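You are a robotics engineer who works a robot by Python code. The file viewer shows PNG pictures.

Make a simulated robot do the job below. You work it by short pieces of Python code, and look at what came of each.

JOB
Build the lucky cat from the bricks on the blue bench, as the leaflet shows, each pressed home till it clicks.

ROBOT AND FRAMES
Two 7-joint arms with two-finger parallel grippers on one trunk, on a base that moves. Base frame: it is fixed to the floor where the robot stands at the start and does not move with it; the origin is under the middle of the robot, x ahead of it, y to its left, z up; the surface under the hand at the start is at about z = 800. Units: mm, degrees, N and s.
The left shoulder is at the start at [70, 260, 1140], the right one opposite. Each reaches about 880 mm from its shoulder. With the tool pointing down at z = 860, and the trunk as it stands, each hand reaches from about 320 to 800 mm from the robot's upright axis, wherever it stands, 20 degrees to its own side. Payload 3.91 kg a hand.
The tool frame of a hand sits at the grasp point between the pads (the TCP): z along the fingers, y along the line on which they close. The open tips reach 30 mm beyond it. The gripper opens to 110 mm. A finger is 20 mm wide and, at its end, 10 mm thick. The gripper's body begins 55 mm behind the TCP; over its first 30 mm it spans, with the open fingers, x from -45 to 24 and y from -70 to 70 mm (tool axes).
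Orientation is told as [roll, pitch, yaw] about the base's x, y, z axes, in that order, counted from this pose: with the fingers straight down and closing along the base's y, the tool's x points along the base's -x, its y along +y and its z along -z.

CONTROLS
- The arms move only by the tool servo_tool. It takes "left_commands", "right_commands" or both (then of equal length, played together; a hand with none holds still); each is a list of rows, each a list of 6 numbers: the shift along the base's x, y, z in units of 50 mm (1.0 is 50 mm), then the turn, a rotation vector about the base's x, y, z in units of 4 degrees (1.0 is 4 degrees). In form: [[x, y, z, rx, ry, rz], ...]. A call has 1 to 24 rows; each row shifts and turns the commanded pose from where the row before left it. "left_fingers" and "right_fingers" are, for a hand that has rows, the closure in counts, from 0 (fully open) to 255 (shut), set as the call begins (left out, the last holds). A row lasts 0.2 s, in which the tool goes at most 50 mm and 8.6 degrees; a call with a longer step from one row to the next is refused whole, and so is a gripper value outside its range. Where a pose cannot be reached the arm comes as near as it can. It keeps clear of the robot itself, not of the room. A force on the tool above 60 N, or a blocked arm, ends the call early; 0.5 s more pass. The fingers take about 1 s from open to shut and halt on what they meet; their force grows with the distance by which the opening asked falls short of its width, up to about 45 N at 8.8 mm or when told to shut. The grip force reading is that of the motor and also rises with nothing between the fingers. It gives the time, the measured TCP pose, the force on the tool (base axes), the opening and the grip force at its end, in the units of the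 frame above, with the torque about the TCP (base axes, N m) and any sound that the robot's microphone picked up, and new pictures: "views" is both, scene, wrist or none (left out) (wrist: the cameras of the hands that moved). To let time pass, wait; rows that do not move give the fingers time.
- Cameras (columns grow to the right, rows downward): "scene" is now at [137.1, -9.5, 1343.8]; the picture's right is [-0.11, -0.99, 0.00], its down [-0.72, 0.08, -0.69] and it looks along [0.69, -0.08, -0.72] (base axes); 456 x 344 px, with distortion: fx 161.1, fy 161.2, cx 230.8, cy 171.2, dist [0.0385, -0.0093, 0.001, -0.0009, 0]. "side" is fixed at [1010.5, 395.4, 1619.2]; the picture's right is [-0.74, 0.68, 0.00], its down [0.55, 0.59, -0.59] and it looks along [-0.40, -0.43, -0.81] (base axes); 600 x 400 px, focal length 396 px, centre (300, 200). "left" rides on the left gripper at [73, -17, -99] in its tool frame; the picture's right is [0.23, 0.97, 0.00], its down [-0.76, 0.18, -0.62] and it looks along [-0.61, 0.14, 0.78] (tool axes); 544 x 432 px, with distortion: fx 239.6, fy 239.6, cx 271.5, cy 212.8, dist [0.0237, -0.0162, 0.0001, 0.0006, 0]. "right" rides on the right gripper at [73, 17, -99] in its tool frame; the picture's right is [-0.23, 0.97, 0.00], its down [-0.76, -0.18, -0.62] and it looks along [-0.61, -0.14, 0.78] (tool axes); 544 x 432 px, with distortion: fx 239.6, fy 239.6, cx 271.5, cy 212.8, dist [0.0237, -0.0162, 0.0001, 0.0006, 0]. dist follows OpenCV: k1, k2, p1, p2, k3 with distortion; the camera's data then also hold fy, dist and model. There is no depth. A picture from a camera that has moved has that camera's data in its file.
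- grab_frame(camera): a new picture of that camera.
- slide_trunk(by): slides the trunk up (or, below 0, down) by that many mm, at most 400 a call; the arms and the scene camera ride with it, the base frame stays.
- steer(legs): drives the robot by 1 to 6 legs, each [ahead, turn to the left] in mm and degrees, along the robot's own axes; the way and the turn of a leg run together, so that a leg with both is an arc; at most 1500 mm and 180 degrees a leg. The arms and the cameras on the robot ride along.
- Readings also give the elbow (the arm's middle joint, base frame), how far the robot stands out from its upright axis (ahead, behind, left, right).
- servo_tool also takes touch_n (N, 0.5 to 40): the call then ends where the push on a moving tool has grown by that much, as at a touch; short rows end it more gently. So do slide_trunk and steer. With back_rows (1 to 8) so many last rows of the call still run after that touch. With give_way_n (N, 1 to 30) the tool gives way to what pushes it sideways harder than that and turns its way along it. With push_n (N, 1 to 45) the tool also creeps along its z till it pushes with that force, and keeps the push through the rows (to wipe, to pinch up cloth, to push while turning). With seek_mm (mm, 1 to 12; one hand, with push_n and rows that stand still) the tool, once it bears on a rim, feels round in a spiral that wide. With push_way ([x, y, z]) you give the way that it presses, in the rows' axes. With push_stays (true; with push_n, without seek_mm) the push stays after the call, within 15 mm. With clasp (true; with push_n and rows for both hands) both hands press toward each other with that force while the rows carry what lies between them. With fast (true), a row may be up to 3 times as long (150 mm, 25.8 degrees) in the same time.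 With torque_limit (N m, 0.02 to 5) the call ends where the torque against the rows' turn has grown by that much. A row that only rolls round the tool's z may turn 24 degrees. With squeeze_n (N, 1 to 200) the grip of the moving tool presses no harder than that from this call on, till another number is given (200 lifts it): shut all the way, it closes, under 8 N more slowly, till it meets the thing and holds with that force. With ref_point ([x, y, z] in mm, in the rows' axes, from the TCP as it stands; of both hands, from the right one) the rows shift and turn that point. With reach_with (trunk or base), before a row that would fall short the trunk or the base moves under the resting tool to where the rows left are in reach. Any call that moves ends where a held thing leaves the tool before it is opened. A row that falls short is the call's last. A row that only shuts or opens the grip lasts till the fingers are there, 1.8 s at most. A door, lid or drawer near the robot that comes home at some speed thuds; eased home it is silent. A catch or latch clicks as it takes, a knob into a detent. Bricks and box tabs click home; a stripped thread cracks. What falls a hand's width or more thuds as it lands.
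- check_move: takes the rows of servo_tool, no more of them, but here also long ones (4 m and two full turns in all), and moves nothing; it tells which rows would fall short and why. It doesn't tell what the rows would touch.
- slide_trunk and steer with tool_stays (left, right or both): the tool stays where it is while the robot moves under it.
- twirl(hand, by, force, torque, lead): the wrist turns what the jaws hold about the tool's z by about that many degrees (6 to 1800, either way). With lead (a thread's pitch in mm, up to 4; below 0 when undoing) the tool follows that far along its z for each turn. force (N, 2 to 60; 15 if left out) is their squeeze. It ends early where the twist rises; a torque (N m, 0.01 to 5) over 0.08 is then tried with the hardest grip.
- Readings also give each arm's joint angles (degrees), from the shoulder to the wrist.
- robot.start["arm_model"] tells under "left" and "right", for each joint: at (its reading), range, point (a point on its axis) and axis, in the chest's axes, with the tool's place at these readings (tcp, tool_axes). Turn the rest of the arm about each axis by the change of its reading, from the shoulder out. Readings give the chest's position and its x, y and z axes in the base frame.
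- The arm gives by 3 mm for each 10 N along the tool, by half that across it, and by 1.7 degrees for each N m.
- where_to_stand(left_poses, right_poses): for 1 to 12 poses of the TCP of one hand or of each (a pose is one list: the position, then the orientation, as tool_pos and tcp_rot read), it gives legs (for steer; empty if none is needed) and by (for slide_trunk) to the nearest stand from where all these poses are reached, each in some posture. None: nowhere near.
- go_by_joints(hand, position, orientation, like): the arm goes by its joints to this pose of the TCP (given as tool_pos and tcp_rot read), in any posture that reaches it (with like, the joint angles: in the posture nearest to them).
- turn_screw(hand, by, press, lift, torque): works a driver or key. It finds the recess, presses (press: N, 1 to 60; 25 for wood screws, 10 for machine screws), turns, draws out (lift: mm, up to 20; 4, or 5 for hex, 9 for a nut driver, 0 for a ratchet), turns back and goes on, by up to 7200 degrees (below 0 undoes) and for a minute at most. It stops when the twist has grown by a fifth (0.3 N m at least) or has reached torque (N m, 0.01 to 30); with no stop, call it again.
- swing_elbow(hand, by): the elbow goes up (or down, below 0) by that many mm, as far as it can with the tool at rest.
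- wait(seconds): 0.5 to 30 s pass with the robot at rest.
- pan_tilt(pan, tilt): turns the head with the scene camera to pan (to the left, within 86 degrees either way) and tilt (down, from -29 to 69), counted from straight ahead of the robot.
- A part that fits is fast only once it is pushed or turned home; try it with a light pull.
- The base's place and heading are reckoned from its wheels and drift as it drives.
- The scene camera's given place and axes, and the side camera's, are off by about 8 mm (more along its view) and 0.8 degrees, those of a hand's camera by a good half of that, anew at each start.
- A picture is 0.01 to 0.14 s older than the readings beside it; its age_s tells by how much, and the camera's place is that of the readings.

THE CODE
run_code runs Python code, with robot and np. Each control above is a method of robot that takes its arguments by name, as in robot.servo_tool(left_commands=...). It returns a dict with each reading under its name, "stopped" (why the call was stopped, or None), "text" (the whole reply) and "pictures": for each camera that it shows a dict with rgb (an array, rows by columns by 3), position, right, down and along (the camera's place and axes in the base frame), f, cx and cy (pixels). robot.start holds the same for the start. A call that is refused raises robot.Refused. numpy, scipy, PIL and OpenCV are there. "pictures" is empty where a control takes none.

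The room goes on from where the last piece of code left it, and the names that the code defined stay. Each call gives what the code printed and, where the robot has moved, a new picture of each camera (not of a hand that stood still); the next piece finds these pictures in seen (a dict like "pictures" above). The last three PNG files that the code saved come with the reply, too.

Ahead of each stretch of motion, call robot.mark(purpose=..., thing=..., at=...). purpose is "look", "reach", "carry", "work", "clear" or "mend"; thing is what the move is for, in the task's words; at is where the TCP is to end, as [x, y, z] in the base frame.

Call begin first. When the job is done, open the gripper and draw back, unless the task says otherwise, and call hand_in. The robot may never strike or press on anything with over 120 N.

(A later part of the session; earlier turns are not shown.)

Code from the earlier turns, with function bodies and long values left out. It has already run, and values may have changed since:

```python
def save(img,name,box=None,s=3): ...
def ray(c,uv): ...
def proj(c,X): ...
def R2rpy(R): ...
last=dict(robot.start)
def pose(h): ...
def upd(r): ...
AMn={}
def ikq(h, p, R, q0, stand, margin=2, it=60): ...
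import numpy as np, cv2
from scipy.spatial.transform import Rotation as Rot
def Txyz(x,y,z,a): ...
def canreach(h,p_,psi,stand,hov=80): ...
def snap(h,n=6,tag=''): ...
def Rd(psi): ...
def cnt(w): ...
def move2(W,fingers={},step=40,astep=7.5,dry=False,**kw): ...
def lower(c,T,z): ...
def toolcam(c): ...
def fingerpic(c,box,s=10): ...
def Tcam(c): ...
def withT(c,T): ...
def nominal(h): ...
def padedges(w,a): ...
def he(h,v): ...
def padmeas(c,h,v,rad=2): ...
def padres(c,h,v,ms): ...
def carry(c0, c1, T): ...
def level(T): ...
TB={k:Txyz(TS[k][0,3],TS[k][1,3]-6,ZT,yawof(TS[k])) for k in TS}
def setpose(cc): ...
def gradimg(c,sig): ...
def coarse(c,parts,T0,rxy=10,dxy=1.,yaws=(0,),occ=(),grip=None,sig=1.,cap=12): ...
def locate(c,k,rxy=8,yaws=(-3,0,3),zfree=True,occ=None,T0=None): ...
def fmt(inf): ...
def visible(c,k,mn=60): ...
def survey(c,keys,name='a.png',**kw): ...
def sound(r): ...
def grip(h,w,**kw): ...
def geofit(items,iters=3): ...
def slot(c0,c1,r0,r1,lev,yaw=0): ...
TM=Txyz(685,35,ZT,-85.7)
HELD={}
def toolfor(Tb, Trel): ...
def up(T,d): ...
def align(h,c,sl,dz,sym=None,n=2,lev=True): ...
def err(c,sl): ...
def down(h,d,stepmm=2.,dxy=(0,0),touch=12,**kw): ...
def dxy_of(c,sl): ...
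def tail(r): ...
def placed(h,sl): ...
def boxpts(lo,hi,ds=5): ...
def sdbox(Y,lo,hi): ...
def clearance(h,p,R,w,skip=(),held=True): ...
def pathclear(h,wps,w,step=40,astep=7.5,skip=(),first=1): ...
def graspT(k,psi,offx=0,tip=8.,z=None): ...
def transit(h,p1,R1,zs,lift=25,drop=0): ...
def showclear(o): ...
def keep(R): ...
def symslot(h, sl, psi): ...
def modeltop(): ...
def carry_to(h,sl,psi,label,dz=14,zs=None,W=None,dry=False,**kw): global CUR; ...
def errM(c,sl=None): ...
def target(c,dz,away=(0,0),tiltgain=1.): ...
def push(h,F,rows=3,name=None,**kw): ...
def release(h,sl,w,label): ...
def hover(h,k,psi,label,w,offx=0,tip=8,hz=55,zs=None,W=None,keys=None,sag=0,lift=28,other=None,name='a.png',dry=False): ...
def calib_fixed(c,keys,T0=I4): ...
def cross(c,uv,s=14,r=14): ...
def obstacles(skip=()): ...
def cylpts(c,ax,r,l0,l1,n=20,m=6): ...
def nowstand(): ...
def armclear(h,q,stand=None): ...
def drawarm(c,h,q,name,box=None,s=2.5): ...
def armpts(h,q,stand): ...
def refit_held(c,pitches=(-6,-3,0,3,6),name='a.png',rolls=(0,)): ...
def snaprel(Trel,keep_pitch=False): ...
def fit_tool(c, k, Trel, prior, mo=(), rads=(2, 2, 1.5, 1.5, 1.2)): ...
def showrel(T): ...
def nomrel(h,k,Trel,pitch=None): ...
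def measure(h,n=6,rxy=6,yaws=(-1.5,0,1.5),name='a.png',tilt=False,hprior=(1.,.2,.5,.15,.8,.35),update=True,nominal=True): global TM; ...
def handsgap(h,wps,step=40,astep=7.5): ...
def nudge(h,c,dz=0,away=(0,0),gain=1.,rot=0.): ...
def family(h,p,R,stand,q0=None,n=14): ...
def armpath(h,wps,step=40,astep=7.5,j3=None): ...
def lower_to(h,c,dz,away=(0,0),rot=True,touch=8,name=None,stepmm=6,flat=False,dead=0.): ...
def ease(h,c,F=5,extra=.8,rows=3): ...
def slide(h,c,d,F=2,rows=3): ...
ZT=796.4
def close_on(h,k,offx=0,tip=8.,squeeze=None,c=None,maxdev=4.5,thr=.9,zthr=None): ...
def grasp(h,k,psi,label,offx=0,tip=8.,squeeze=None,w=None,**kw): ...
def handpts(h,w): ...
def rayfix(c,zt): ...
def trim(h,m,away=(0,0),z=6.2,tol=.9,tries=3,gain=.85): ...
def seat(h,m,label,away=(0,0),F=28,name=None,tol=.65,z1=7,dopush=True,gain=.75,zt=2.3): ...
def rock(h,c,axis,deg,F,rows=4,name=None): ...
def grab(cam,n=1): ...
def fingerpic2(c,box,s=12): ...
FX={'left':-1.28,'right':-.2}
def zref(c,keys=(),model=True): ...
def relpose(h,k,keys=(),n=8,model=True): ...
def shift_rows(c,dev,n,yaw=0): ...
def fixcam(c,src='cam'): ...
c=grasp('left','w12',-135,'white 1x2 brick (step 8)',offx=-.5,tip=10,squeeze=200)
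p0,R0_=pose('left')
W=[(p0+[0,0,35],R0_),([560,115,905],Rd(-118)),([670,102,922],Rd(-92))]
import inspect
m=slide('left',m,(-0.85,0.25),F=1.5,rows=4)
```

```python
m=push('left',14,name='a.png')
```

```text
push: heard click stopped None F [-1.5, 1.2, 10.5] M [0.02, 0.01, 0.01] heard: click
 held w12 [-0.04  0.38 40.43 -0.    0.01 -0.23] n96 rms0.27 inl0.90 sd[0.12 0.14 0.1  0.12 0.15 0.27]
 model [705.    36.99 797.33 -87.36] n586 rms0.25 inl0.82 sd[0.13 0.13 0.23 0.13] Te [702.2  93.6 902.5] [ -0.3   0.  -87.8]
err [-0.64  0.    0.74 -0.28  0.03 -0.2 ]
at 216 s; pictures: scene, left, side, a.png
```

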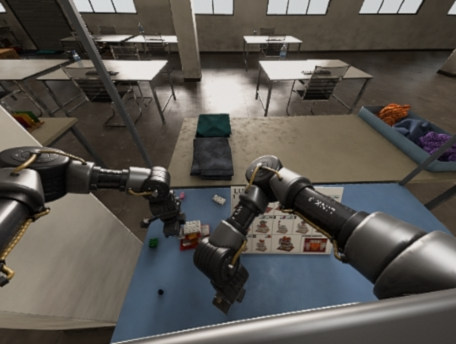

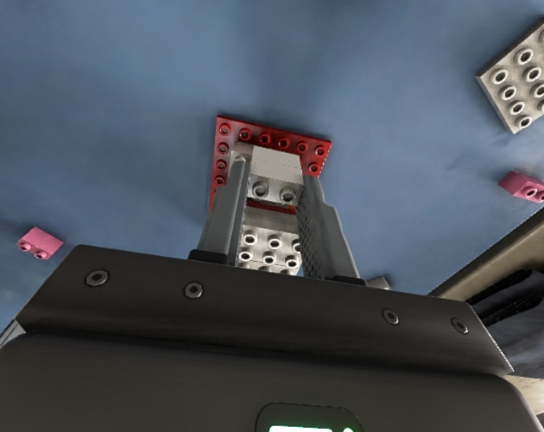

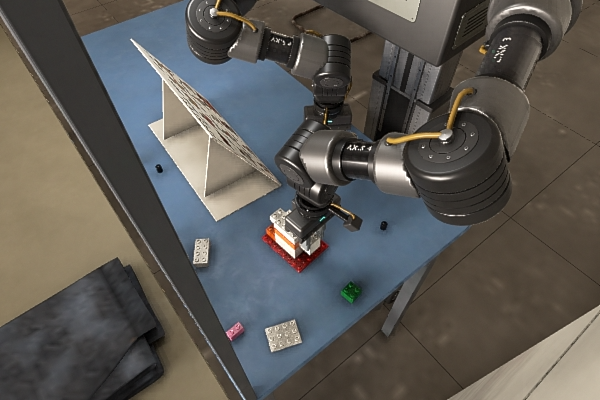

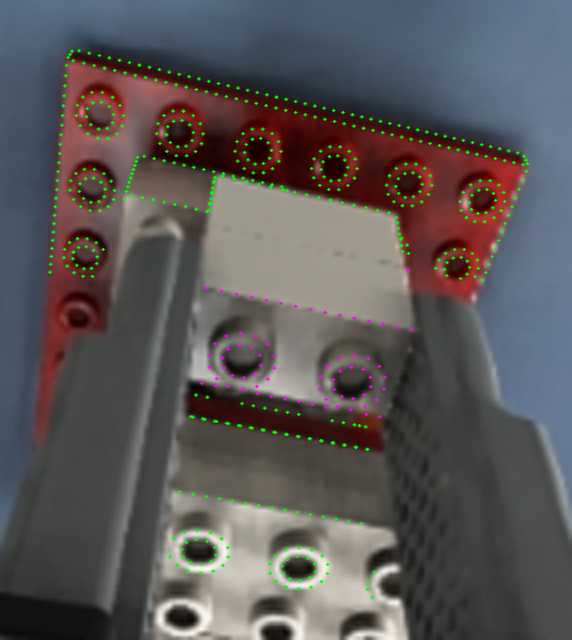

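```python
S0=nowstand();print(S0,last['left_joint angles'],last['right_joint angles'])
def chk(h,p,psi,cz,q0=None):
    S=(S0[0],S0[1],S0[2],cz);q=np.array(last[h+'_joint angles'] if q0 is None else q0,float)
    p0,R0=pose(h);p0=p0+[0,0,cz-S0[3]];rv=Rot.from_matrix(Rd(psi)@R0.T).as_rotvec();ps0=R2rpy(R0)[2]
    for f in np.linspace(0,1,10)[1:]:
        q,e,pts=ikq(h,p0+(np.array(p)-p0)*f,Rd(ps0+(psi-ps0)*f),q,S,it=80,margin=.3)
    return round(float(e),1),q.round(),armclear(h,q,S)
for cz in(1340,1300,1280,1260):
    S=(S0[0],S0[1],S0[2],cz);print('chest',cz)
    for h,nm,p,psi in[('right','w24b',[884,-81,836],-129),('right','HB',[721,37,927],-87.5),('left','w24b',[884,-81,836],-129),('left','p2',[936,114,836],-90),('left','NOSE',[692,37,927],-177.5),('left','NOSE',[692,37,927],2.5),('left','w34',[868,185,832],-114),('left','w34',[868,185,832],-24),('left','k1',[518,151,848],-130)]:
        print(' ',h,nm,psi,canreach(h,p,psi,S),chk(h,p,psi,cz))
```

```text
(257.8, -79.7, -0.0, 1341.1) [81.6, 22.5, -115.7, 104.4, -63.7, -14.1, 82.5] [71.4, -13.9, -122.3, 120.5, -75.2, -29.6, -6.8]
chest 1340
  right w24b -129 X (16.7, array([  69.,  -23., -147.,   15.,  -48.,   35.,  -78.]), {'j6': 47, 'j5': 39, 'fore': 23, 'elbow': 96, 'upper': 147})
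  right HB -87.5 X (0.1, array([  85.,  -23., -120.,   64.,  -63.,    8.,  -93.]), {'j6': 126, 'j5': 178, 'fore': 163, 'elbow': 171, 'upper': 204})
  left w24b -129 X (17.4, array([  69.,  -23., -147.,   15.,  -47.,   34.,   25.]), {'j6': 77, 'j5': 26, 'fore': 34, 'elbow': 179, 'upper': 221})
  left p2 -90 X (16.5, array([  75.,   -2., -147.,   28.,  -38.,   36.,   58.]), {'j6': 236, 'j5': 192, 'fore': 211, 'elbow': 252, 'upper': 283})
  left NOSE -177.5 ok (0.2, array([  89.,   12., -123.,  107.,  -58.,  -10.,    5.]), {'j6': 133, 'j5': 169, 'fore': 212, 'elbow': 394, 'upper': 399})
  left NOSE 2.5 X (12.7, array([ 70.,  19., -92., 102., -84., -19., 172.]), {'j6': 138, 'j5': 178, 'fore': 207, 'elbow': 380, 'upper': 393})
  left w34 -114 ok (0.1, array([  77.,   15., -128.,   51.,  -49.,   13.,   22.]), {'j6': 279, 'j5': 259, 'fore': 278, 'elbow': 360, 'upper': 378})
  left w34 -24 ok (0.1, array([  72.,   16., -111.,   46.,  -59.,    4.,  100.]), {'j6': 286, 'j5': 273, 'fore': 287, 'elbow': 371, 'upper': 377})
  left k1 -130 ok (0.0, array([  70.,   29., -129.,  128.,  -59.,  -43.,   53.]), {'j6': 279, 'j5': 273, 'fore': 301, 'elbow': 432, 'upper': 455})
chest 1300
  right w24b -129 X (6.2, array([  74.,  -23., -147.,   19.,  -50.,   38.,  -77.]), {'j6': 61, 'j5': 50, 'fore': 22, 'elbow': 80, 'upper': 129})
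  right HB -87.5 X (0.0, array([  89.,  -21., -116.,   68.,  -66.,    9.,  -91.]), {'j6': 126, 'j5': 179, 'fore': 158, 'elbow': 160, 'upper': 189})
  left w24b -129 X (7.0, array([  74.,  -23., -147.,   20.,  -50.,   37.,   26.]), {'j6': 85, 'j5': 27, 'fore': 33, 'elbow': 167, 'upper': 205})
  left p2 -90 X (2.8, array([  75.,   -6., -147.,   18.,  -48.,   42.,   49.]), {'j6': 250, 'j5': 186, 'fore': 198, 'elbow': 215, 'upper': 251})
  left NOSE -177.5 ok (0.0, array([  93.,   13., -120.,  111.,  -62.,   -7.,    8.]), {'j6': 132, 'j5': 169, 'fore': 212, 'elbow': 393, 'upper': 398})
  left NOSE 2.5 X (23.9, array([ 75.,  21., -92., 105., -84., -12., 172.]), {'j6': 140, 'j5': 184, 'fore': 211, 'elbow': 382, 'upper': 396})
  left w34 -114 ok (0.0, array([  82.,   18., -126.,   59.,  -53.,   12.,   24.]), {'j6': 278, 'j5': 261, 'fore': 281, 'elbow': 375, 'upper': 391})
  left w34 -24 ok (0.0, array([  76.,   20., -110.,   55.,  -63.,    3.,  104.]), {'j6': 283, 'j5': 273, 'fore': 290, 'elbow': 386, 'upper': 392})
  left k1 -130 hov (0.0, array([  74.,   28., -128.,  136.,  -66.,  -41.,   64.]), {'j6': 280, 'j5': 265, 'fore': 294, 'elbow': 419, 'upper': 439})
chest 1280
  right w24b -129 ok (1.8, array([  77.,  -23., -147.,   22.,  -51.,   39.,  -76.]), {'j6': 67, 'j5': 54, 'fore': 23, 'elbow': 73, 'upper': 121})
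  right HB -87.5 X (0.0, array([  92.,  -21., -114.,   70.,  -67.,   10.,  -90.]), {'j6': 127, 'j5': 180, 'fore': 155, 'elbow': 154, 'upper': 182})
  left w24b -129 ok (2.5, array([  77.,  -23., -147.,   22.,  -51.,   39.,   27.]), {'j6': 89, 'j5': 27, 'fore': 33, 'elbow': 162, 'upper': 198})
  left p2 -90 ok (0.1, array([  76.,   -6., -144.,   17.,  -53.,   42.,   45.]), {'j6': 255, 'j5': 186, 'fore': 196, 'elbow': 208, 'upper': 243})
  left NOSE -177.5 ok (0.0, array([  96.,   14., -118.,  113.,  -63.,   -5.,    9.]), {'j6': 132, 'j5': 170, 'fore': 211, 'elbow': 392, 'upper': 397})
  left NOSE 2.5 X (28.8, array([ 78.,  21., -92., 106., -84.,  -9., 172.]), {'j6': 141, 'j5': 186, 'fore': 212, 'elbow': 383, 'upper': 397})
  left w34 -114 ok (0.0, array([  84.,   19., -125.,   62.,  -54.,   11.,   25.]), {'j6': 278, 'j5': 262, 'fore': 282, 'elbow': 380, 'upper': 396})
  left w34 -24 ok (0.0, array([  79.,   21., -109.,   58.,  -64.,    3.,  106.]), {'j6': 282, 'j5': 273, 'fore': 290, 'elbow': 391, 'upper': 397})
  left k1 -130 hov (0.0, array([  77.,   27., -127.,  139.,  -68.,  -40.,   69.]), {'j6': 281, 'j5': 264, 'fore': 291, 'elbow': 412, 'upper': 431})
chest 1260
  right w24b -129 ok (0.1, array([  79.,  -23., -142.,   21.,  -57.,   38.,  -81.]), {'j6': 69, 'j5': 63, 'fore': 21, 'elbow': 65, 'upper': 113})
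  right HB -87.5 X (0.0, array([  94.,  -20., -112.,   72.,  -69.,   11.,  -89.]), {'j6': 127, 'j5': 180, 'fore': 152, 'elbow': 149, 'upper': 176})
  left w24b -129 ok (0.3, array([  79.,  -23., -143.,   22.,  -55.,   38.,   23.]), {'j6': 90, 'j5': 30, 'fore': 33, 'elbow': 155, 'upper': 191})
  left p2 -90 ok (0.1, array([  79.,   -4., -136.,   21.,  -58.,   36.,   40.]), {'j6': 258, 'j5': 193, 'fore': 203, 'elbow': 220, 'upper': 248})
  left NOSE -177.5 ok (0.0, array([  98.,   14., -117.,  115.,  -64.,   -3.,   10.]), {'j6': 132, 'j5': 171, 'fore': 211, 'elbow': 391, 'upper': 397})
  left NOSE 2.5 X (33.3, array([ 81.,  21., -92., 107., -84.,  -5., 172.]), {'j6': 141, 'j5': 188, 'fore': 212, 'elbow': 383, 'upper': 397})
  left w34 -114 ok (0.0, array([  86.,   20., -124.,   65.,  -56.,   11.,   25.]), {'j6': 278, 'j5': 262, 'fore': 282, 'elbow': 385, 'upper': 399})
  left w34 -24 ok (0.0, array([  81.,   22., -109.,   62.,  -66.,    3.,  107.]), {'j6': 281, 'j5': 272, 'fore': 291, 'elbow': 396, 'upper': 401})
  left k1 -130 X (0.0, array([  80.,   26., -127.,  143.,  -71.,  -38.,   73.]), {'j6': 282, 'j5': 264, 'fore': 289, 'elbow': 405, 'upper': 423})
at 216 s; pictures: scene, side
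```

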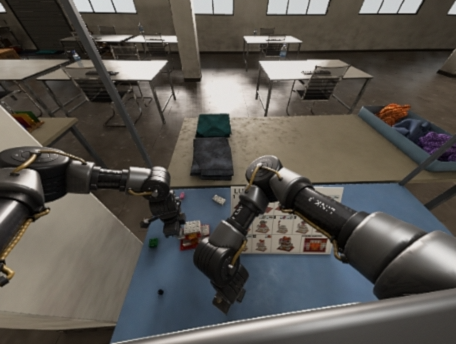

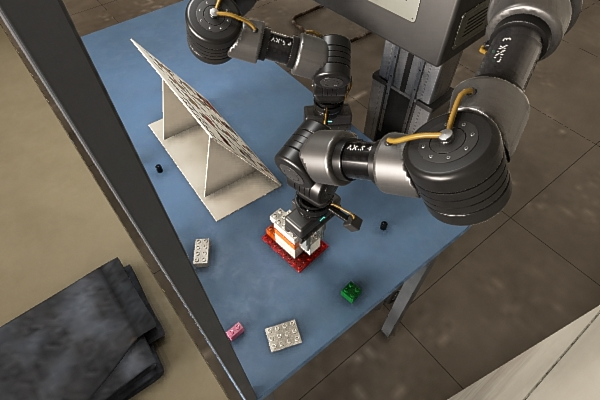

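```python
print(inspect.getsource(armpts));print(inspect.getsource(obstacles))
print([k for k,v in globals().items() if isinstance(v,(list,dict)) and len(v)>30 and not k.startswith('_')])
print(AMn['right']['rg'].T)
for h in('right','left'):
  for cz in(1275,1260,1245):
    S=(S0[0],S0[1],S0[2],cz);out=[]
    for j3 in(-145,-130,-110,-90,-70,-50,-20):
        q=np.array([77,-20,j3,25,-180-j3+(-20),30,-76 if h=='right' else 25],float)
        q,e,pts=ikq(h,[884,-81,836],Rd(-129),q,S,it=200,margin=.3);a=armclear(h,q,S);k=min(a,key=a.get)
        out.append('%.0f j3=%d %s%d'%(e,q[2],k,a[k]))
    print(h,cz,out)
```

```text
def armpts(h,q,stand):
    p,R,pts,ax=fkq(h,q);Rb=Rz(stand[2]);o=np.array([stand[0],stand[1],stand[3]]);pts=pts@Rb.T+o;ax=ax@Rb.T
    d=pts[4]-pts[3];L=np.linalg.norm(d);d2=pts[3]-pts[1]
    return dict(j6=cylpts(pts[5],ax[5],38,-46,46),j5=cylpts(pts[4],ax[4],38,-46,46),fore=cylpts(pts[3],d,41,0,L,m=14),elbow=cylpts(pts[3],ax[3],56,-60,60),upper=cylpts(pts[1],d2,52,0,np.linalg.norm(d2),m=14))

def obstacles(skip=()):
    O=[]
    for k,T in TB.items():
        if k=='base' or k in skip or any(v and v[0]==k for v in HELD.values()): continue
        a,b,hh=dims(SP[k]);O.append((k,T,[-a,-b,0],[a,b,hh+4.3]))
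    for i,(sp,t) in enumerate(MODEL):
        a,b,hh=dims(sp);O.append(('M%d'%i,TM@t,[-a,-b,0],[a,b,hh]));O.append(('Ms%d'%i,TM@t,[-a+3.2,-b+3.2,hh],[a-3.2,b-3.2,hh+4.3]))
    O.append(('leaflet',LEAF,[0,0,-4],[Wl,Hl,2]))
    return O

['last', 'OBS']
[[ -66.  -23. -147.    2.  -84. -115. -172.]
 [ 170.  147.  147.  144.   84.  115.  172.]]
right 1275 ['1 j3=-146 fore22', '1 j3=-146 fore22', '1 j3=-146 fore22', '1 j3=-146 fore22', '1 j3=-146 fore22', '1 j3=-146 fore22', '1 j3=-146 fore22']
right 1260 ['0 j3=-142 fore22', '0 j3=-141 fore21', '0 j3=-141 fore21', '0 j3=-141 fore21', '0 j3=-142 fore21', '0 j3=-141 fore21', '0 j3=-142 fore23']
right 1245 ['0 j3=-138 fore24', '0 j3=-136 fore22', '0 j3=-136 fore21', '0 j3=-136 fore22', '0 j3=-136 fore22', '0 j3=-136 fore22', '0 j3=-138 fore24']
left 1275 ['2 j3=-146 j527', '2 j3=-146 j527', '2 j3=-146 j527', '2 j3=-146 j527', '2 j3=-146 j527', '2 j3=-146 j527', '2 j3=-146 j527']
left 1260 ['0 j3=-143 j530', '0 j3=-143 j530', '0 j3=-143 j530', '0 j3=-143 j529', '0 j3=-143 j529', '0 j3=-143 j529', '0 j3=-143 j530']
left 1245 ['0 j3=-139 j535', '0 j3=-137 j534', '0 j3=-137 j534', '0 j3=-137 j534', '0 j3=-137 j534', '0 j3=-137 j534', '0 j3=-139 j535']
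at 216 s; pictures: none, as the robot has not moved
```

```python
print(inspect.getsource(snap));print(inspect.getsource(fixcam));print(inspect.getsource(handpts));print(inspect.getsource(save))
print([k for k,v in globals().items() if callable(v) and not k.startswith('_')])
for cz in(1340,1300):
    S=(S0[0],S0[1],S0[2],cz);q=np.array([85,-23,-120,64,-63,8,-93.]);o=[]
    P=np.array([[770,15,945],[850,-42,935],[890,-125,925],[897,-250,905],[822,-374,848]],float)
    for a,b in zip(P[:-1],P[1:]):
        for f in(0,.33,.67):
            q,e,pts=ikq('right',a+(b-a)*f,Rd(-100),q,S,it=200,margin=.3);cl=armclear('right',q,S);k=min(cl,key=cl.get);o.append('%d%s(%d)'%(cl[k],k[:2],e))
    print(cz,o)
```

```text
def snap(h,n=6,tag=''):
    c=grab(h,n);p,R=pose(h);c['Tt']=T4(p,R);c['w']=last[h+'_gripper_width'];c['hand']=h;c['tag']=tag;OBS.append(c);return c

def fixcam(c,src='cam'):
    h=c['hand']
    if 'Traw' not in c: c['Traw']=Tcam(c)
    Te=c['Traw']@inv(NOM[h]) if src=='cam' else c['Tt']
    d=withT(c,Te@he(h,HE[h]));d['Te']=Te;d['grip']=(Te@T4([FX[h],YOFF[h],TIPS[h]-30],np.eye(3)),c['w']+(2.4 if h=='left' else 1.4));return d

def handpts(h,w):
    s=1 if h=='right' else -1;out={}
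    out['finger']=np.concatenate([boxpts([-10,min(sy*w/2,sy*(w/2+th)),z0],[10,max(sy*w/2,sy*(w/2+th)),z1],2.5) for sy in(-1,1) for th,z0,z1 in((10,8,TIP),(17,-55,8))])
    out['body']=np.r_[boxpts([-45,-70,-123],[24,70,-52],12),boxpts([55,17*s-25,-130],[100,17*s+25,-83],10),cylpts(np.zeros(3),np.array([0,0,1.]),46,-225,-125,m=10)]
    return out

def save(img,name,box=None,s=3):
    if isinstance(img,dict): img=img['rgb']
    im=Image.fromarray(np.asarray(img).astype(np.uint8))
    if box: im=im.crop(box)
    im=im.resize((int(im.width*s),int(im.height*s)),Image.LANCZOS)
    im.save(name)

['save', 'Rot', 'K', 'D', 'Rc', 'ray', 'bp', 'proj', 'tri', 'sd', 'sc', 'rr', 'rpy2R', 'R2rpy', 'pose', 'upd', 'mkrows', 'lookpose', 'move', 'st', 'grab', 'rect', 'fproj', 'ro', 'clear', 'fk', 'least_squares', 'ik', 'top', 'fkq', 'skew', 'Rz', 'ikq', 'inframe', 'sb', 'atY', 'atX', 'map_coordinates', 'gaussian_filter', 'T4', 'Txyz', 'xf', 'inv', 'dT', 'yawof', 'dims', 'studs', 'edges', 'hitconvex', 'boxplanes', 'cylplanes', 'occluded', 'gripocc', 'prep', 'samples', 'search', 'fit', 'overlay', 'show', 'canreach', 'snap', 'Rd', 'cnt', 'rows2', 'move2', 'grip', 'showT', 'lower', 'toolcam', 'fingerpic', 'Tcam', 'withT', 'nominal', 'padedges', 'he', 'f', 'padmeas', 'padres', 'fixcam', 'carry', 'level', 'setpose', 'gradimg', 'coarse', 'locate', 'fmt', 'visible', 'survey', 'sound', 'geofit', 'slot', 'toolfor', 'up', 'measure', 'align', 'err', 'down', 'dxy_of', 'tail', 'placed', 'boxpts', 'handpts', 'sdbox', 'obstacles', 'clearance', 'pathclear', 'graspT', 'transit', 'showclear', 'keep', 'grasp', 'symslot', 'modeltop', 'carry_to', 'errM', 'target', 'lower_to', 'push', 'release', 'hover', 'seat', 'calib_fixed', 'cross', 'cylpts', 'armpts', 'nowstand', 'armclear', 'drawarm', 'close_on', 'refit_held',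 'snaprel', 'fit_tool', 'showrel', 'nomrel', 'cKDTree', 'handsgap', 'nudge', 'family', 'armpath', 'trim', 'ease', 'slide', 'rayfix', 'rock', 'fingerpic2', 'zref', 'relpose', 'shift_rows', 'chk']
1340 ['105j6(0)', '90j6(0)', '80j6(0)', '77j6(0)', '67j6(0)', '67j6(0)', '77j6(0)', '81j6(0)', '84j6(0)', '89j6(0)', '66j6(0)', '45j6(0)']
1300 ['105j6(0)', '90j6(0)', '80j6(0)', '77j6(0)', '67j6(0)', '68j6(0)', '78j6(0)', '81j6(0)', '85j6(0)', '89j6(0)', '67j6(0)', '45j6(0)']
at 216 s; pictures: none, as the robot has not moved
```

```python
cs=grab('side',6);cn=grab('scene',6)
save(cs,'a.png',s=2);save(cn,'b.png',box=(0,60,300,344),s=4)
print({k:v for k,v in last.items() if 'stand' in k or 'out' in k})
```

```text
{'stands out': [518.0, 284.0, 451.0, 329.0], "right joints allow a turn about the tool's z of": [180.0, -160.0], "left joints allow a turn about the tool's z of": [260.0, -90.0]}
at 216 s; pictures: a.png, b.png
```

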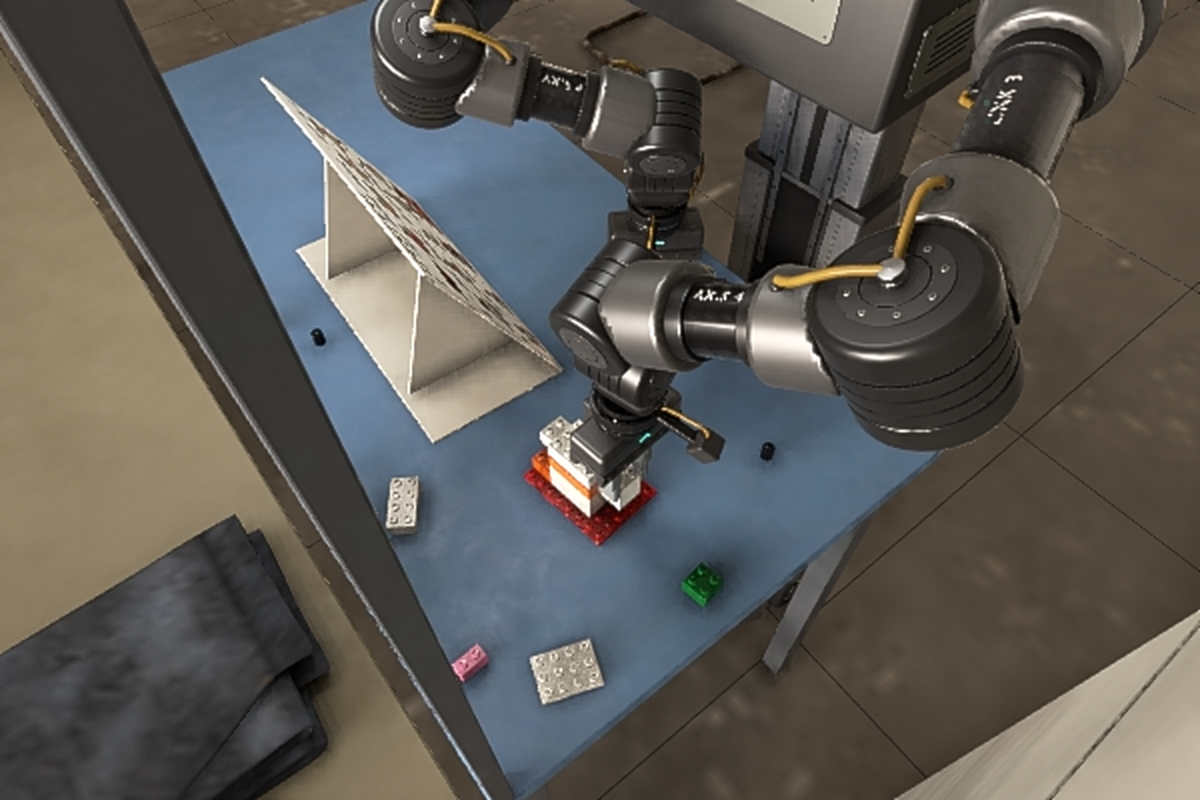

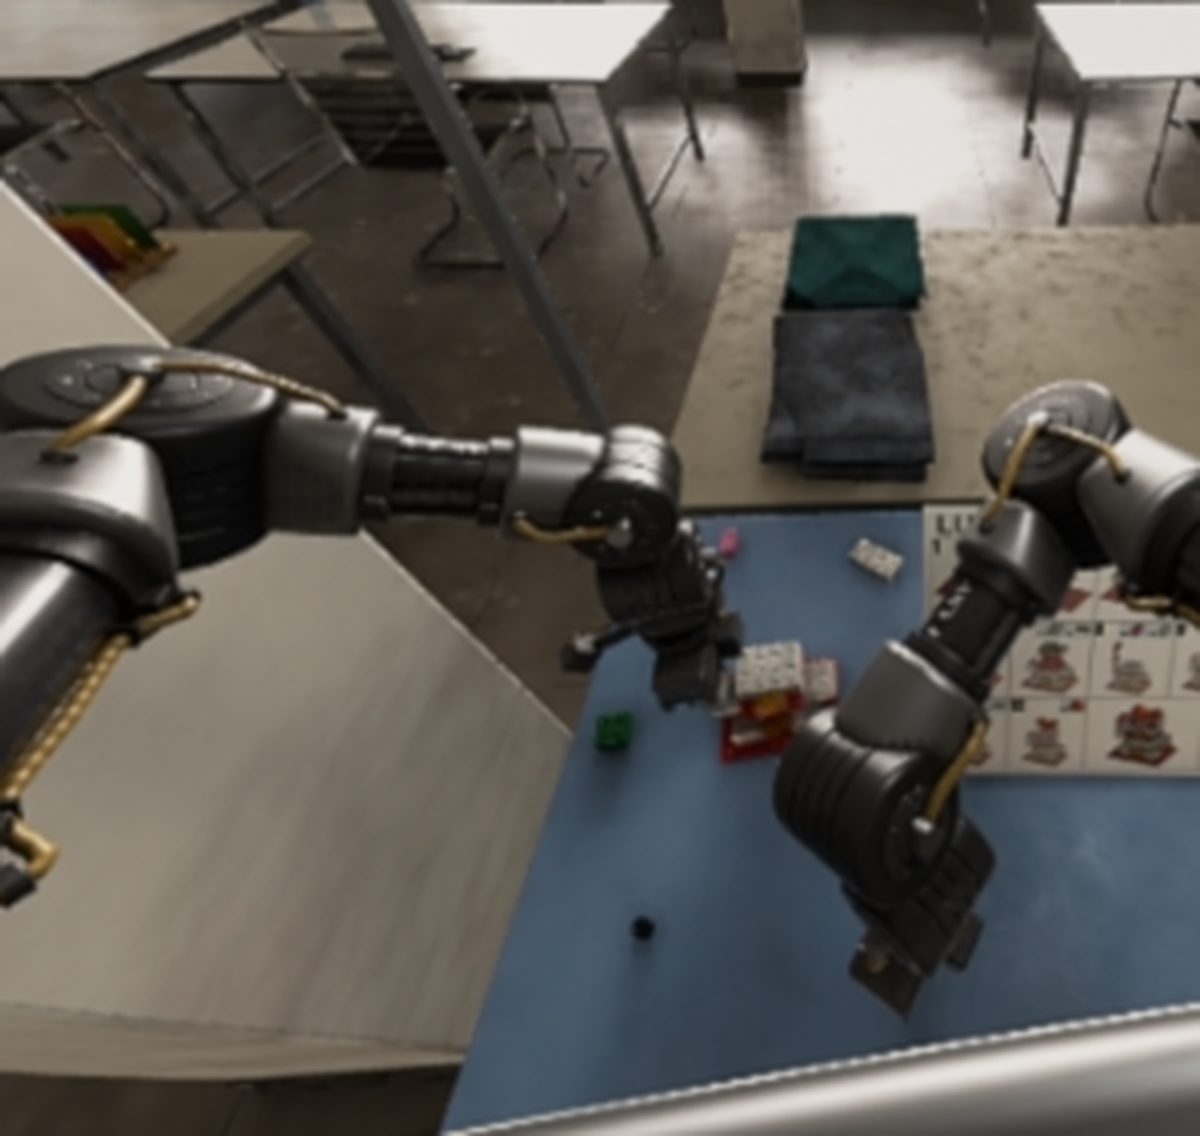

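```python
def az(c,uv):
    d=ray(c,uv)[0];return np.degrees(np.arctan2(d[1],d[0]))
cs2=dict(cs)
for nm,uv in [('R',(148/2,70/2)),('R',(330/2,420/2)),('R',(512/2,790/2)),('mid',(130/2,200/2)),('mid',(440/2,705/2)),('L',(90/2,178/2)),('L',(300/2,540/2)),('L',(455/2,795/2))]:
    print('side',nm,round(az(cs,uv),1))
for nm,uv in [('L',(366/4,60)),('L',(585/4,60+425/4)),('R',(408/4,60)),('R',(610/4,60+425/4))]:
    print('scene',nm,round(az(cn,uv),1))
print(cs['position'],cn['position'])
for k in('p2','w34','w24b','g22'):
    print(k,proj(cs,TB[k][:3,3]+[0,0,15])*2,(proj(cn,TB[k][:3,3]+[0,0,15])-[0,60])*4)
```

```text
side R -101.0
side R -101.7
side R -102.6
side mid -95.8
side mid -96.7
side L -94.3
side L -92.3
side L -88.2
scene L 29.3
scene L 29.9
scene R 27.2
scene R 27.9
[1010.5  395.4 1619.2] [ 394.3  -88.1 1544.8]
p2 [466.71 664.17] [734.03 542.  ]
w34 [563.23 670.71] [671.73 590.41]
w24b [399.85 507.88] [878.91 559.98]
g22 [697.88 585.96] [618.68 727.29]
at 216 s; pictures: none, as the robot has not moved
```

```python
c=fixcam(snap('right'));setpose(c);keep(survey(c,['p1','s1'],name=None))
release('left','PW',46,'white 1x2 brick (step 8)')
pL,RL=pose('left')
WL=[(pL+[0,0,30],RL),(np.array([725,150,955.]),Rd(-89)),(np.array([795,285,968.]),Rd(-90))]
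showclear(pathclear('left',WL,46));print(armpath('left',WL))
q,e,pts=ikq('left',WL[-1][0],WL[-1][1],last['left_joint angles'],nowstand());print('elbow',pts[3].round())
p_,R_t,psi=graspT('p1',-128,0,8,z=np.clip(TB['p1'][2,3],ZT-.7,ZT+.7));print(p_,psi,pose('right')[0])
WR=[(p_+[0,0,23.5],R_t),(p_,R_t)];showclear(pathclear('right',WR,60,skip=['p1']))
move2({'left':WL,'right':WR},dry=True)
```

```text
p1 [477.78 -93.42 797.06 -37.98] d [-1.28 -0.42  0.2   0.18] n147 rms0.26 inl0.83 sd[0.12 0.4  0.89 0.73]
s1 [ 557.85 -121.02  796.07  -94.13] d [-1.22 -0.45  0.14 -0.21] n185 rms0.32 inl0.58 sd[0.31 0.15 0.75 0.43]
released w 46.5 F [0.3, 0.1, 0.1] None
6(f:M14) 11(f:Ms14) 16 26 38 53 66 79 93 108 112 115 119 125 129 133
('187 209 238 265 293 322 354 368', array([  92.,   42., -118.,   90.,  -63.,    2.,   48.]))
elbow [ 629.  414. 1340.]
[477.78 -93.42 835.06] -127.9837701768314 [476.3 -93.4 885.6]
36 30 28 24
8 every row is in reach
at 217 s; pictures: scene, left, side
```

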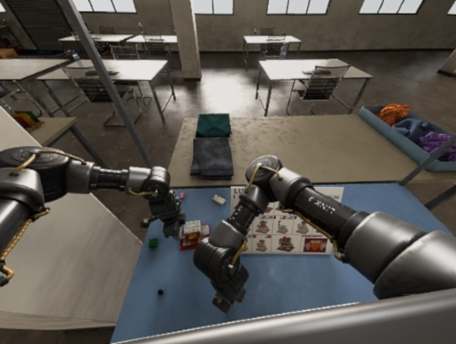

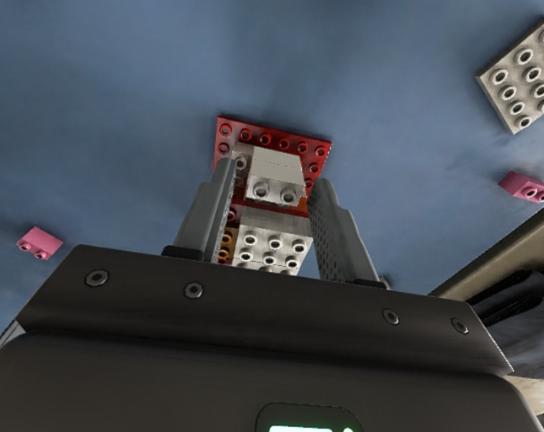

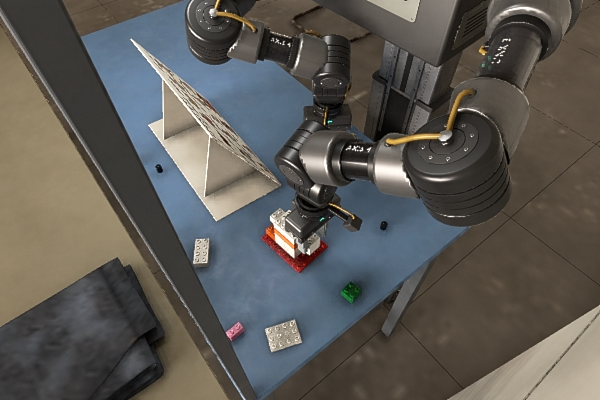

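```python
robot.mark(purpose='reach',thing='pink 1x2 brick (step 8)',at=[float(x) for x in p_])
WL[-1]=(np.array([795,278,968.]),Rd(-90))
r=move2({'left':WL,'right':WR})
print(last['left_elbow'],last['left_tool_pos'],last['right_tool_pos'])
c=close_on('right','p1',0,8)
carry_to('right','PP',-87.5,'pink 1x2 brick (step 8)',dz=14,dry=True)
```

```text
[628.2, 412.3, 1331.2] [792.7, 277.2, 962.1] [478.9, -94.8, 836.0]
 open [ 0.68 -2.   37.72 -0.36  0.16  0.14] n152 rms0.25 inl0.88 sd[0.1  0.34 0.56 0.55] F [-0.2, 0.2, 0.9] ztab 797.3
 shut [-0.2  -0.07 37.73 -0.    0.03 -0.02] n119 rms0.29 inl0.75 sd[0.14 0.16 0.15 0.12 0.15 0.28] w 31.0 45.6 ztab 795.6 moved False
36 38 42 53 68 85 88 92 93 99 104 88 72 57 45 36 26 19 14 18 15 10(h:Ms14)
seat {'finger': (3.5, 'Ms14'), 'body': (79.0, 'Ms12')}
11 right hand would fall short: row 10, 11 (row 10: joint 2, 5 at its end (1 is at the shoulder); short by 18.0 mm and 3.0 degrees; no clear posture reaches the last pose from here; it does with the tool turned by [10.0, 11.0, 0.0] degrees about the base axes; with reach_with the robot looks for a place from which the rows are in reach)
at 220 s; pictures: scene, right, left, side
```

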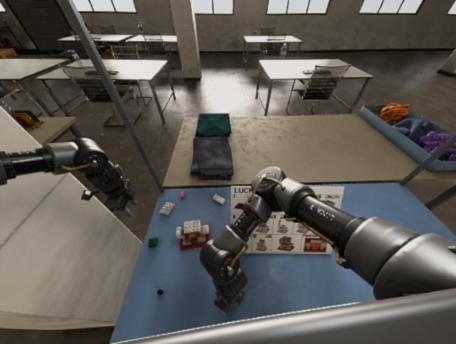

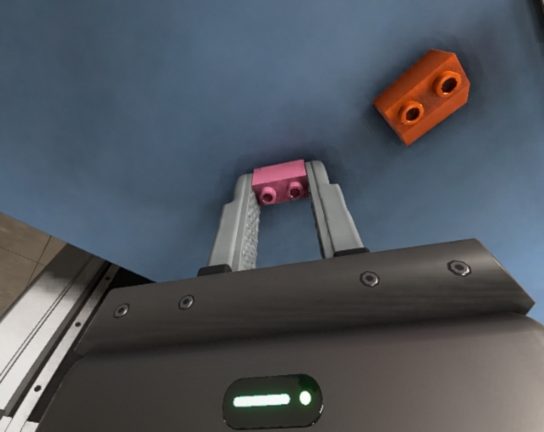

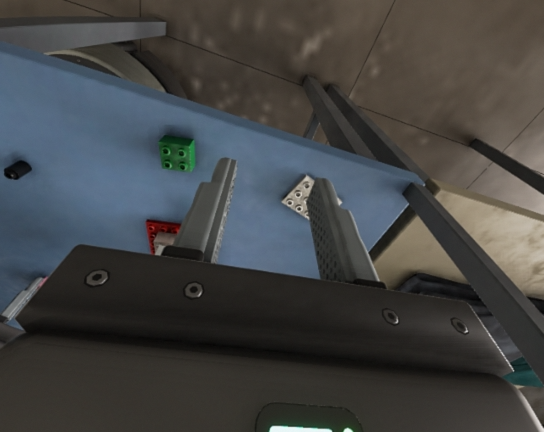

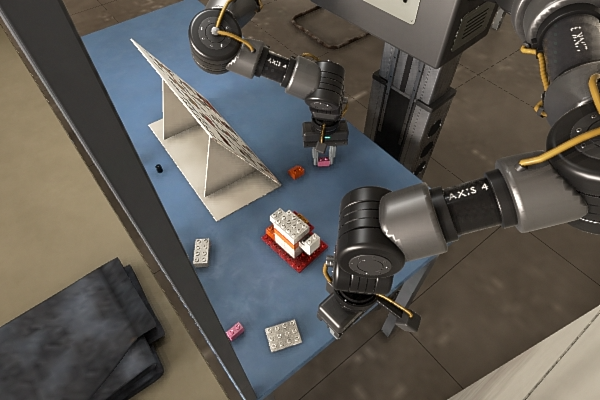

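```python
S0=nowstand()
k,Trel=HELD['right'];pp,Rp=toolfor(TM@CUR,Trel);print(pp,R2rpy(Rp))
for cz in(1420,1380,1340,1300,1270,1250,1220):
    S=(S0[0],S0[1],S0[2],cz)
    print(cz,canreach('right',pp,-87.5,S,hov=15),chk('right',pp,-87.5,cz))
print(robot.where_to_stand(right_poses=[list(map(float,pp))+[0,0,-87.5],list(map(float,pp+[0,0,30]))+[0,0,-87.5]])['text'])
for hd in(3,5,8):
  for cz in(1340,1270):
    S=(S0[0],S0[1],hd,cz);print(hd,cz,canreach('right',pp,-87.5,S,hov=15))
```

```text
[702.48  93.15 918.26] [ -0.    -0.03 -87.38]
1420 X (32.3, array([  45.,  -23.,  -56.,   38.,  -69.,  -62., -148.]), {'j6': 159, 'j5': 93, 'fore': 102, 'elbow': 148, 'upper': 192})
1380 X (24.5, array([  56.,  -23.,  -73.,   43.,  -81.,  -42., -126.]), {'j6': 149, 'j5': 129, 'fore': 118, 'elbow': 144, 'upper': 170})
1340 X (23.9, array([  71.,  -23.,  -97.,   55.,  -77.,  -14., -106.]), {'j6': 150, 'j5': 169, 'fore': 138, 'elbow': 117, 'upper': 161})
1300 X (17.6, array([  73.,  -23.,  -89.,   57.,  -84.,  -18., -104.]), {'j6': 158, 'j5': 175, 'fore': 124, 'elbow': 97, 'upper': 139})
1270 X (16.7, array([  78.,  -23.,  -91.,   61.,  -84.,  -11., -100.]), {'j6': 160, 'j5': 184, 'fore': 123, 'elbow': 89, 'upper': 131})
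1250 X (16.2, array([ 82., -23., -92.,  63., -84.,  -8., -97.]), {'j6': 161, 'j5': 188, 'fore': 122, 'elbow': 85, 'upper': 127})
1220 X (15.5, array([ 87., -23., -93.,  66., -84.,  -3., -94.]), {'j6': 163, 'j5': 194, 'fore': 121, 'elbow': 84, 'upper': 122})
legs: [[0.0, 15.0]]
by: 0.0
3 1340 X
3 1270 ok
5 1340 ok
5 1270 ok
8 1340 ok
8 1270 ok
at 220 s; pictures: scene, side
```

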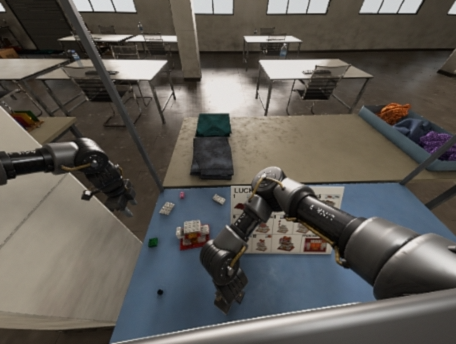

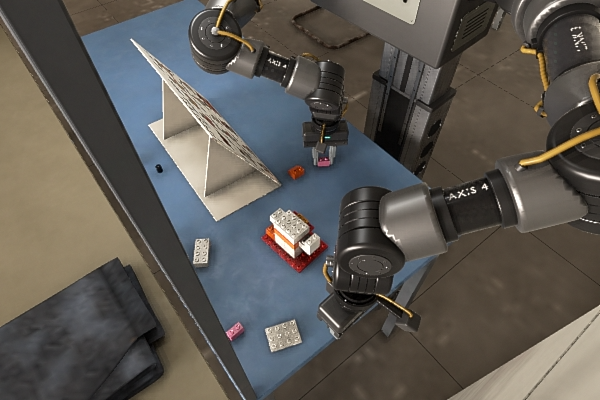

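```python
_obs0=obstacles
def obstacles(skip=()):
    return _obs0(skip)+[('post',Txyz(992,236,790,0),[-15,-15,0],[15,15,1200])]
DZ=75
pL_,RL_,_=graspT('p2',-90,FX['left'],10,z=ZT)
WL=[(np.array([850,165,965.]),Rd(-90)),(pL_+[0,0,55+DZ],RL_)]
showclear(pathclear('left',WL,50));print(armpath('left',WL))
pR,RR=pose('right')
WR=[(pR+[0,0,35],RR),(np.array([510,-95,935.]),Rd(-110)),(np.array([575,-85,940.+DZ]),Rd(-55))]
showclear(pathclear('right',WR,33));print(armpath('right',WR))
move2({'left':WL,'right':WR},dry=True)
S=(S0[0],S0[1],S0[2],S0[3]-DZ)
for h,nm,p,psi in[('left','p2',pL_,-90),('left','PP',[702.5,93,921],-87.5),('right','NOSE',[697,36.5,925],2.5),('right','w24b',[884,-81,836],-39),('right','HB',[721,37.5,927],2.5)]:
    print(h,nm,canreach(h,p,psi,S,hov=30),chk(h,p,psi,S[3]))
```

```text
110 105 96 88 79 71 64 62 57 58 64 48 41 34
('341 312 284 262 260 265 262', array([  87.,    2., -124.,   35.,  -66.,   26.,   40.]))
36 38 38 44 52 62 71 81 86 90 95 100 106 111 110 108 106 104 103 102 103 104 105 106
('72 88 108 130 142 153 165 176 186 185 184 184', array([  93.,   -6., -107.,  124.,  -74.,   -7.,  -86.]))
12 every row is in reach
left p2 ok (0.1, array([  79.,   -4., -134.,   22.,  -60.,   34.,   39.]), {'j6': 260, 'j5': 198, 'fore': 206, 'elbow': 225, 'upper': 250})
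left PP ok (0.0, array([  92.,   24., -111.,  115.,  -71.,   -6.,   92.]), {'j6': 183, 'j5': 217, 'fore': 257, 'elbow': 437, 'upper': 436})
right NOSE ok (0.1, array([ 101.,  -22., -122.,   81.,  -56.,   15., -167.]), {'j6': 134, 'j5': 186, 'fore': 171, 'elbow': 184, 'upper': 212})
right w24b ok (0.1, array([  84.,  -20., -146.,   35.,  -47.,   37., -158.]), {'j6': 71, 'j5': 44, 'fore': 27, 'elbow': 75, 'upper': 117})
right HB ok (0.1, array([ 101.,  -23., -123.,   76.,  -55.,   18., -171.]), {'j6': 129, 'j5': 180, 'fore': 166, 'elbow': 182, 'upper': 211})
at 220 s; pictures: scene, side
```

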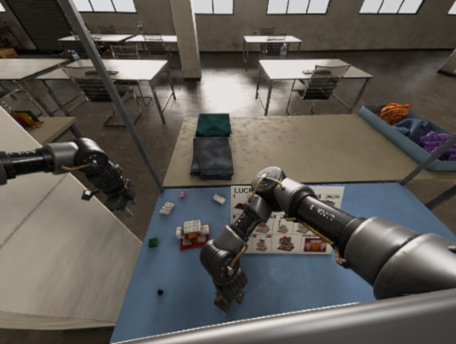

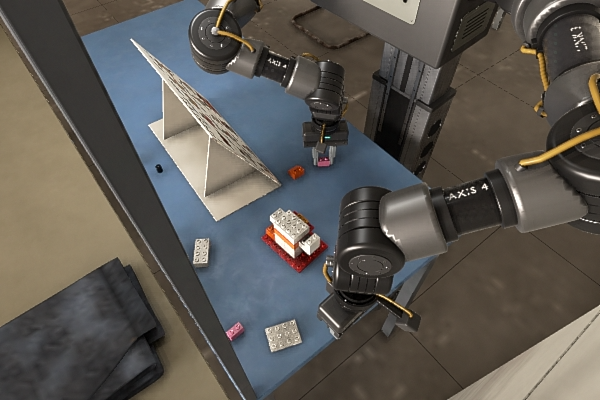

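```python
WR=[(pR+[0,0,35],RR),(np.array([510,-95,935.]),Rd(-138)),(np.array([570,-80,945.+DZ]),Rd(-165))]
showclear(pathclear('right',WR,33));print(armpath('right',WR))
robot.mark(purpose='reach',thing='pink 1x2 brick for the paw (step 8)',at=[float(x) for x in pL_])
r=move2({'left':WL,'right':WR},fingers={'left':cnt(52)})
print(last['left_tool_pos'],last['right_tool_pos'],last['chest position'],last['right_gripper_width'])
dz=1266-last['chest position'][2];print(dz)
if not r['stopped'] and abs(dz+DZ)<8:
    r=upd(robot.slide_trunk(by=float(dz)));print(r['stopped'],last['left_tool_pos'],last['right_tool_pos'],last['chest position'])
c=fixcam(snap('left',tag='hover p2'));setpose(c);print(c['Te'][:3,3].round(1),R2rpy(c['Te'][:3,:3]).round(1))
R=survey(c,['p2','w34']);keep(R)
```

```text
36 38 38 46 56 68 78 90 100 111 112 109 106 104 104 103
('72 86 109 132 153 174 191 191', array([  91.,   -6., -103.,  124.,  -79.,   -6.,   25.]))
[936.8, 114.5, 966.4] [568.6, -82.9, 1023.3] [259.7, -78.3, 1339.0] 31.0
-73.0
None [938.1, 114.8, 894.5] [566.6, -83.2, 951.3] [258.2, -79.3, 1270.0]
[940.1 115.7 894.3] [  0.   -0.3 -89.7]
p2 [936.5  113.54 796.21   0.12] d [ 0.89 -0.42  0.52  0.16] n166 rms0.17 inl0.90 sd[0.12 0.39 0.9  0.63]
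w34 [868.72 184.06 797.37 -24.18] d [ 0.83 -1.48  0.95  0.07] n244 rms0.25 inl0.88 sd[0.11 0.15 0.6  0.18]
at 224 s; pictures: scene, right, left, side, a.png
```

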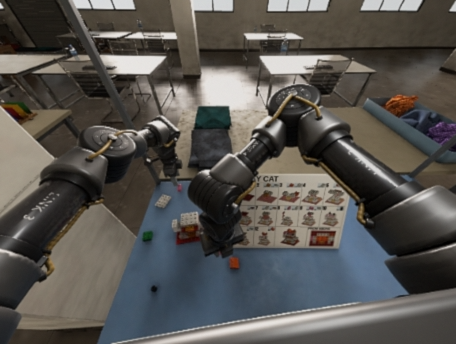

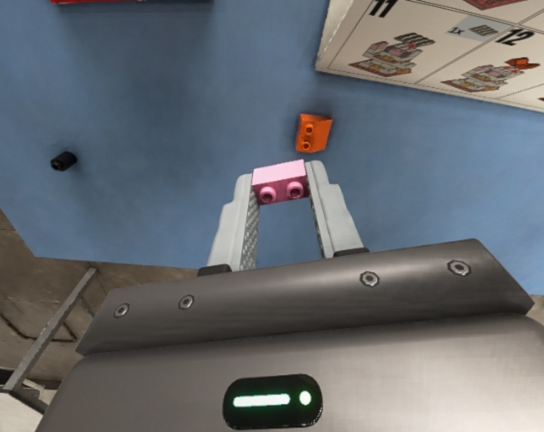

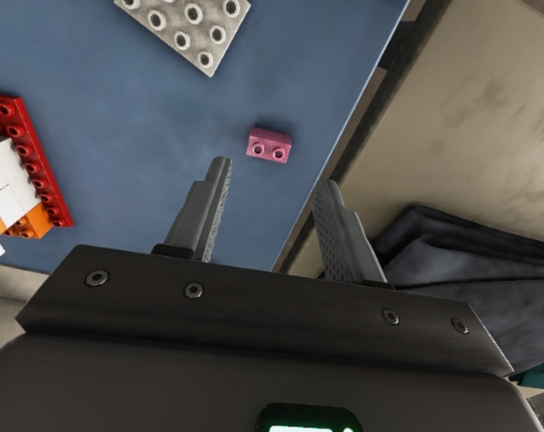

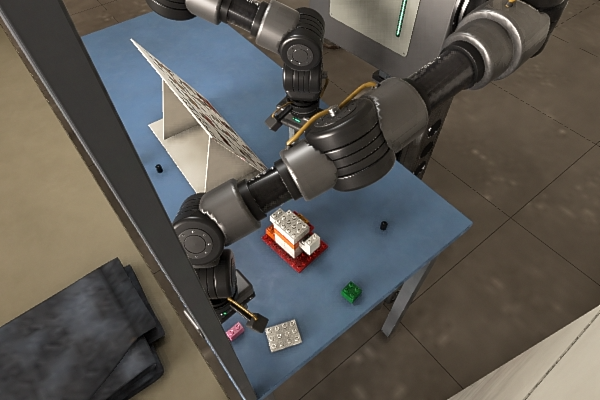

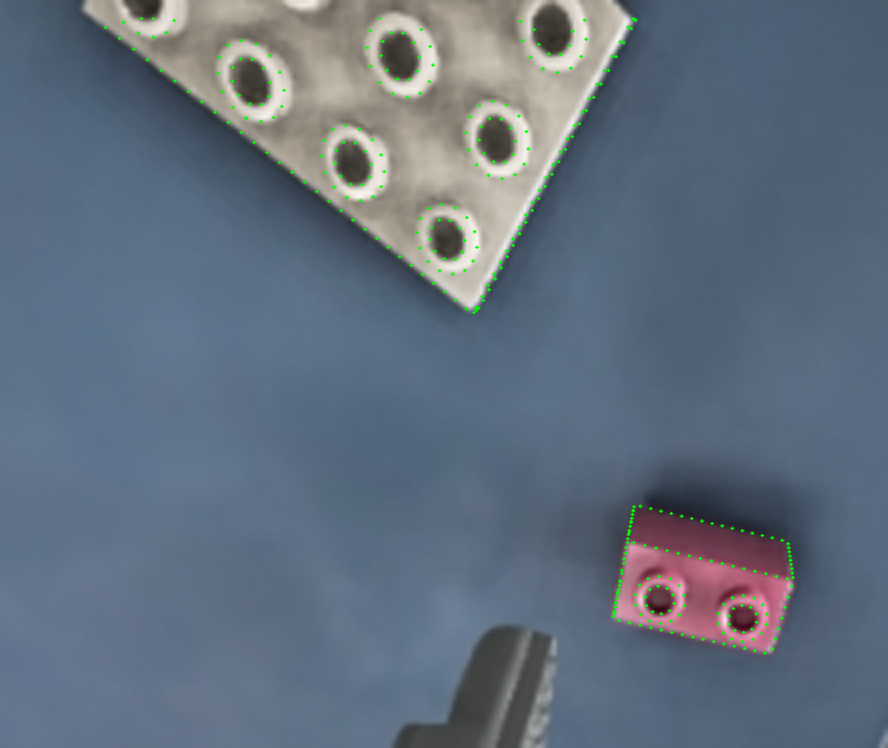

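```python
c=grasp('left','p2',-90,'pink 1x2 brick for the paw (step 8)',offx=FX['left'],tip=10)
carry_to('left','PP',-87.5,'pink 1x2 brick for the paw (step 8)',dz=14,dry=True)
k,Trel=HELD['left'];p_,R_t=toolfor(up(TM@CUR,14),Trel);W=transit('left',p_,R_t,max(modeltop(),822)+Trel[2,3]+14);print([w[0].round() for w in W],handsgap('left',W))
```

```text
open [ 0.28  0.34 38.26  0.01 -0.16 -0.89] n158 rms0.27 inl0.72 sd[0.11 0.36 0.58 0.62] F [0.1, 0.2, 0.2] ztab 796.2
 shut [-1.71  0.45 40.35 -0.   -0.   -0.22] n114 rms0.24 inl0.68 sd[0.37 0.16 0.59 0.12 0.15 0.28] w 30.4 45.2 ztab 795.9 moved True
32 34 36 39 43 46 58 70 89 98 91 74 58 43 34 26 21 20 15 10(h:Ms14)
seat {'finger': (4.3, 'Ms14'), 'body': (81.6, 'Ms12')}
10 every row is in reach
[array([935., 116., 861.]), array([920., 115., 946.]), array([714.,  96., 946.]), array([702.,  95., 935.])] [244, 233, 227, 206, 174, 145, 121, 104, 94, 84]
at 227 s; pictures: scene, left, side
```

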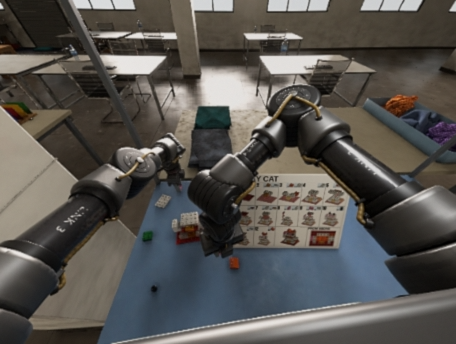

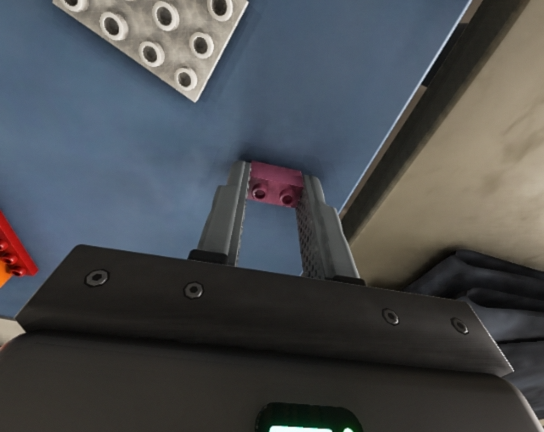

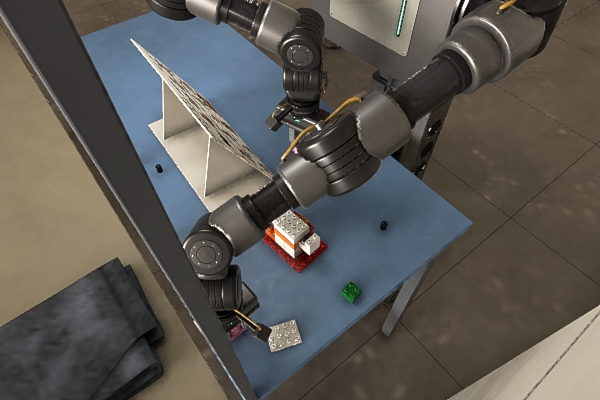

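```python
m=carry_to('left','PP',-87.5,'pink 1x2 brick for the paw (step 8)',dz=14)
print(errM(m))
```

```text
32 34 36 39 43 46 58 70 89 98 91 74 58 43 34 26 21 20 15 10(h:Ms14)
seat {'finger': (4.3, 'Ms14'), 'body': (81.6, 'Ms12')}
 held p2 [-1.52  0.43 40.36 -0.   -0.01 -0.23] n124 rms0.30 inl0.63 sd[0.12 0.15 0.1  0.12 0.15 0.28]
 model [705.19  38.03 796.06 -87.42] n863 rms0.31 inl0.70 sd[0.12 0.1  0.23 0.11] Te [701.6  94.2 934.7] [ -0.1   0.  -87.8]
err [-0.72 -1.21 15.07  0.04  0.13 -0.12]
[ 1.21 -0.72 15.07 -0.13  0.04 -0.12]
at 229 s; pictures: scene, left, side, a.png
```

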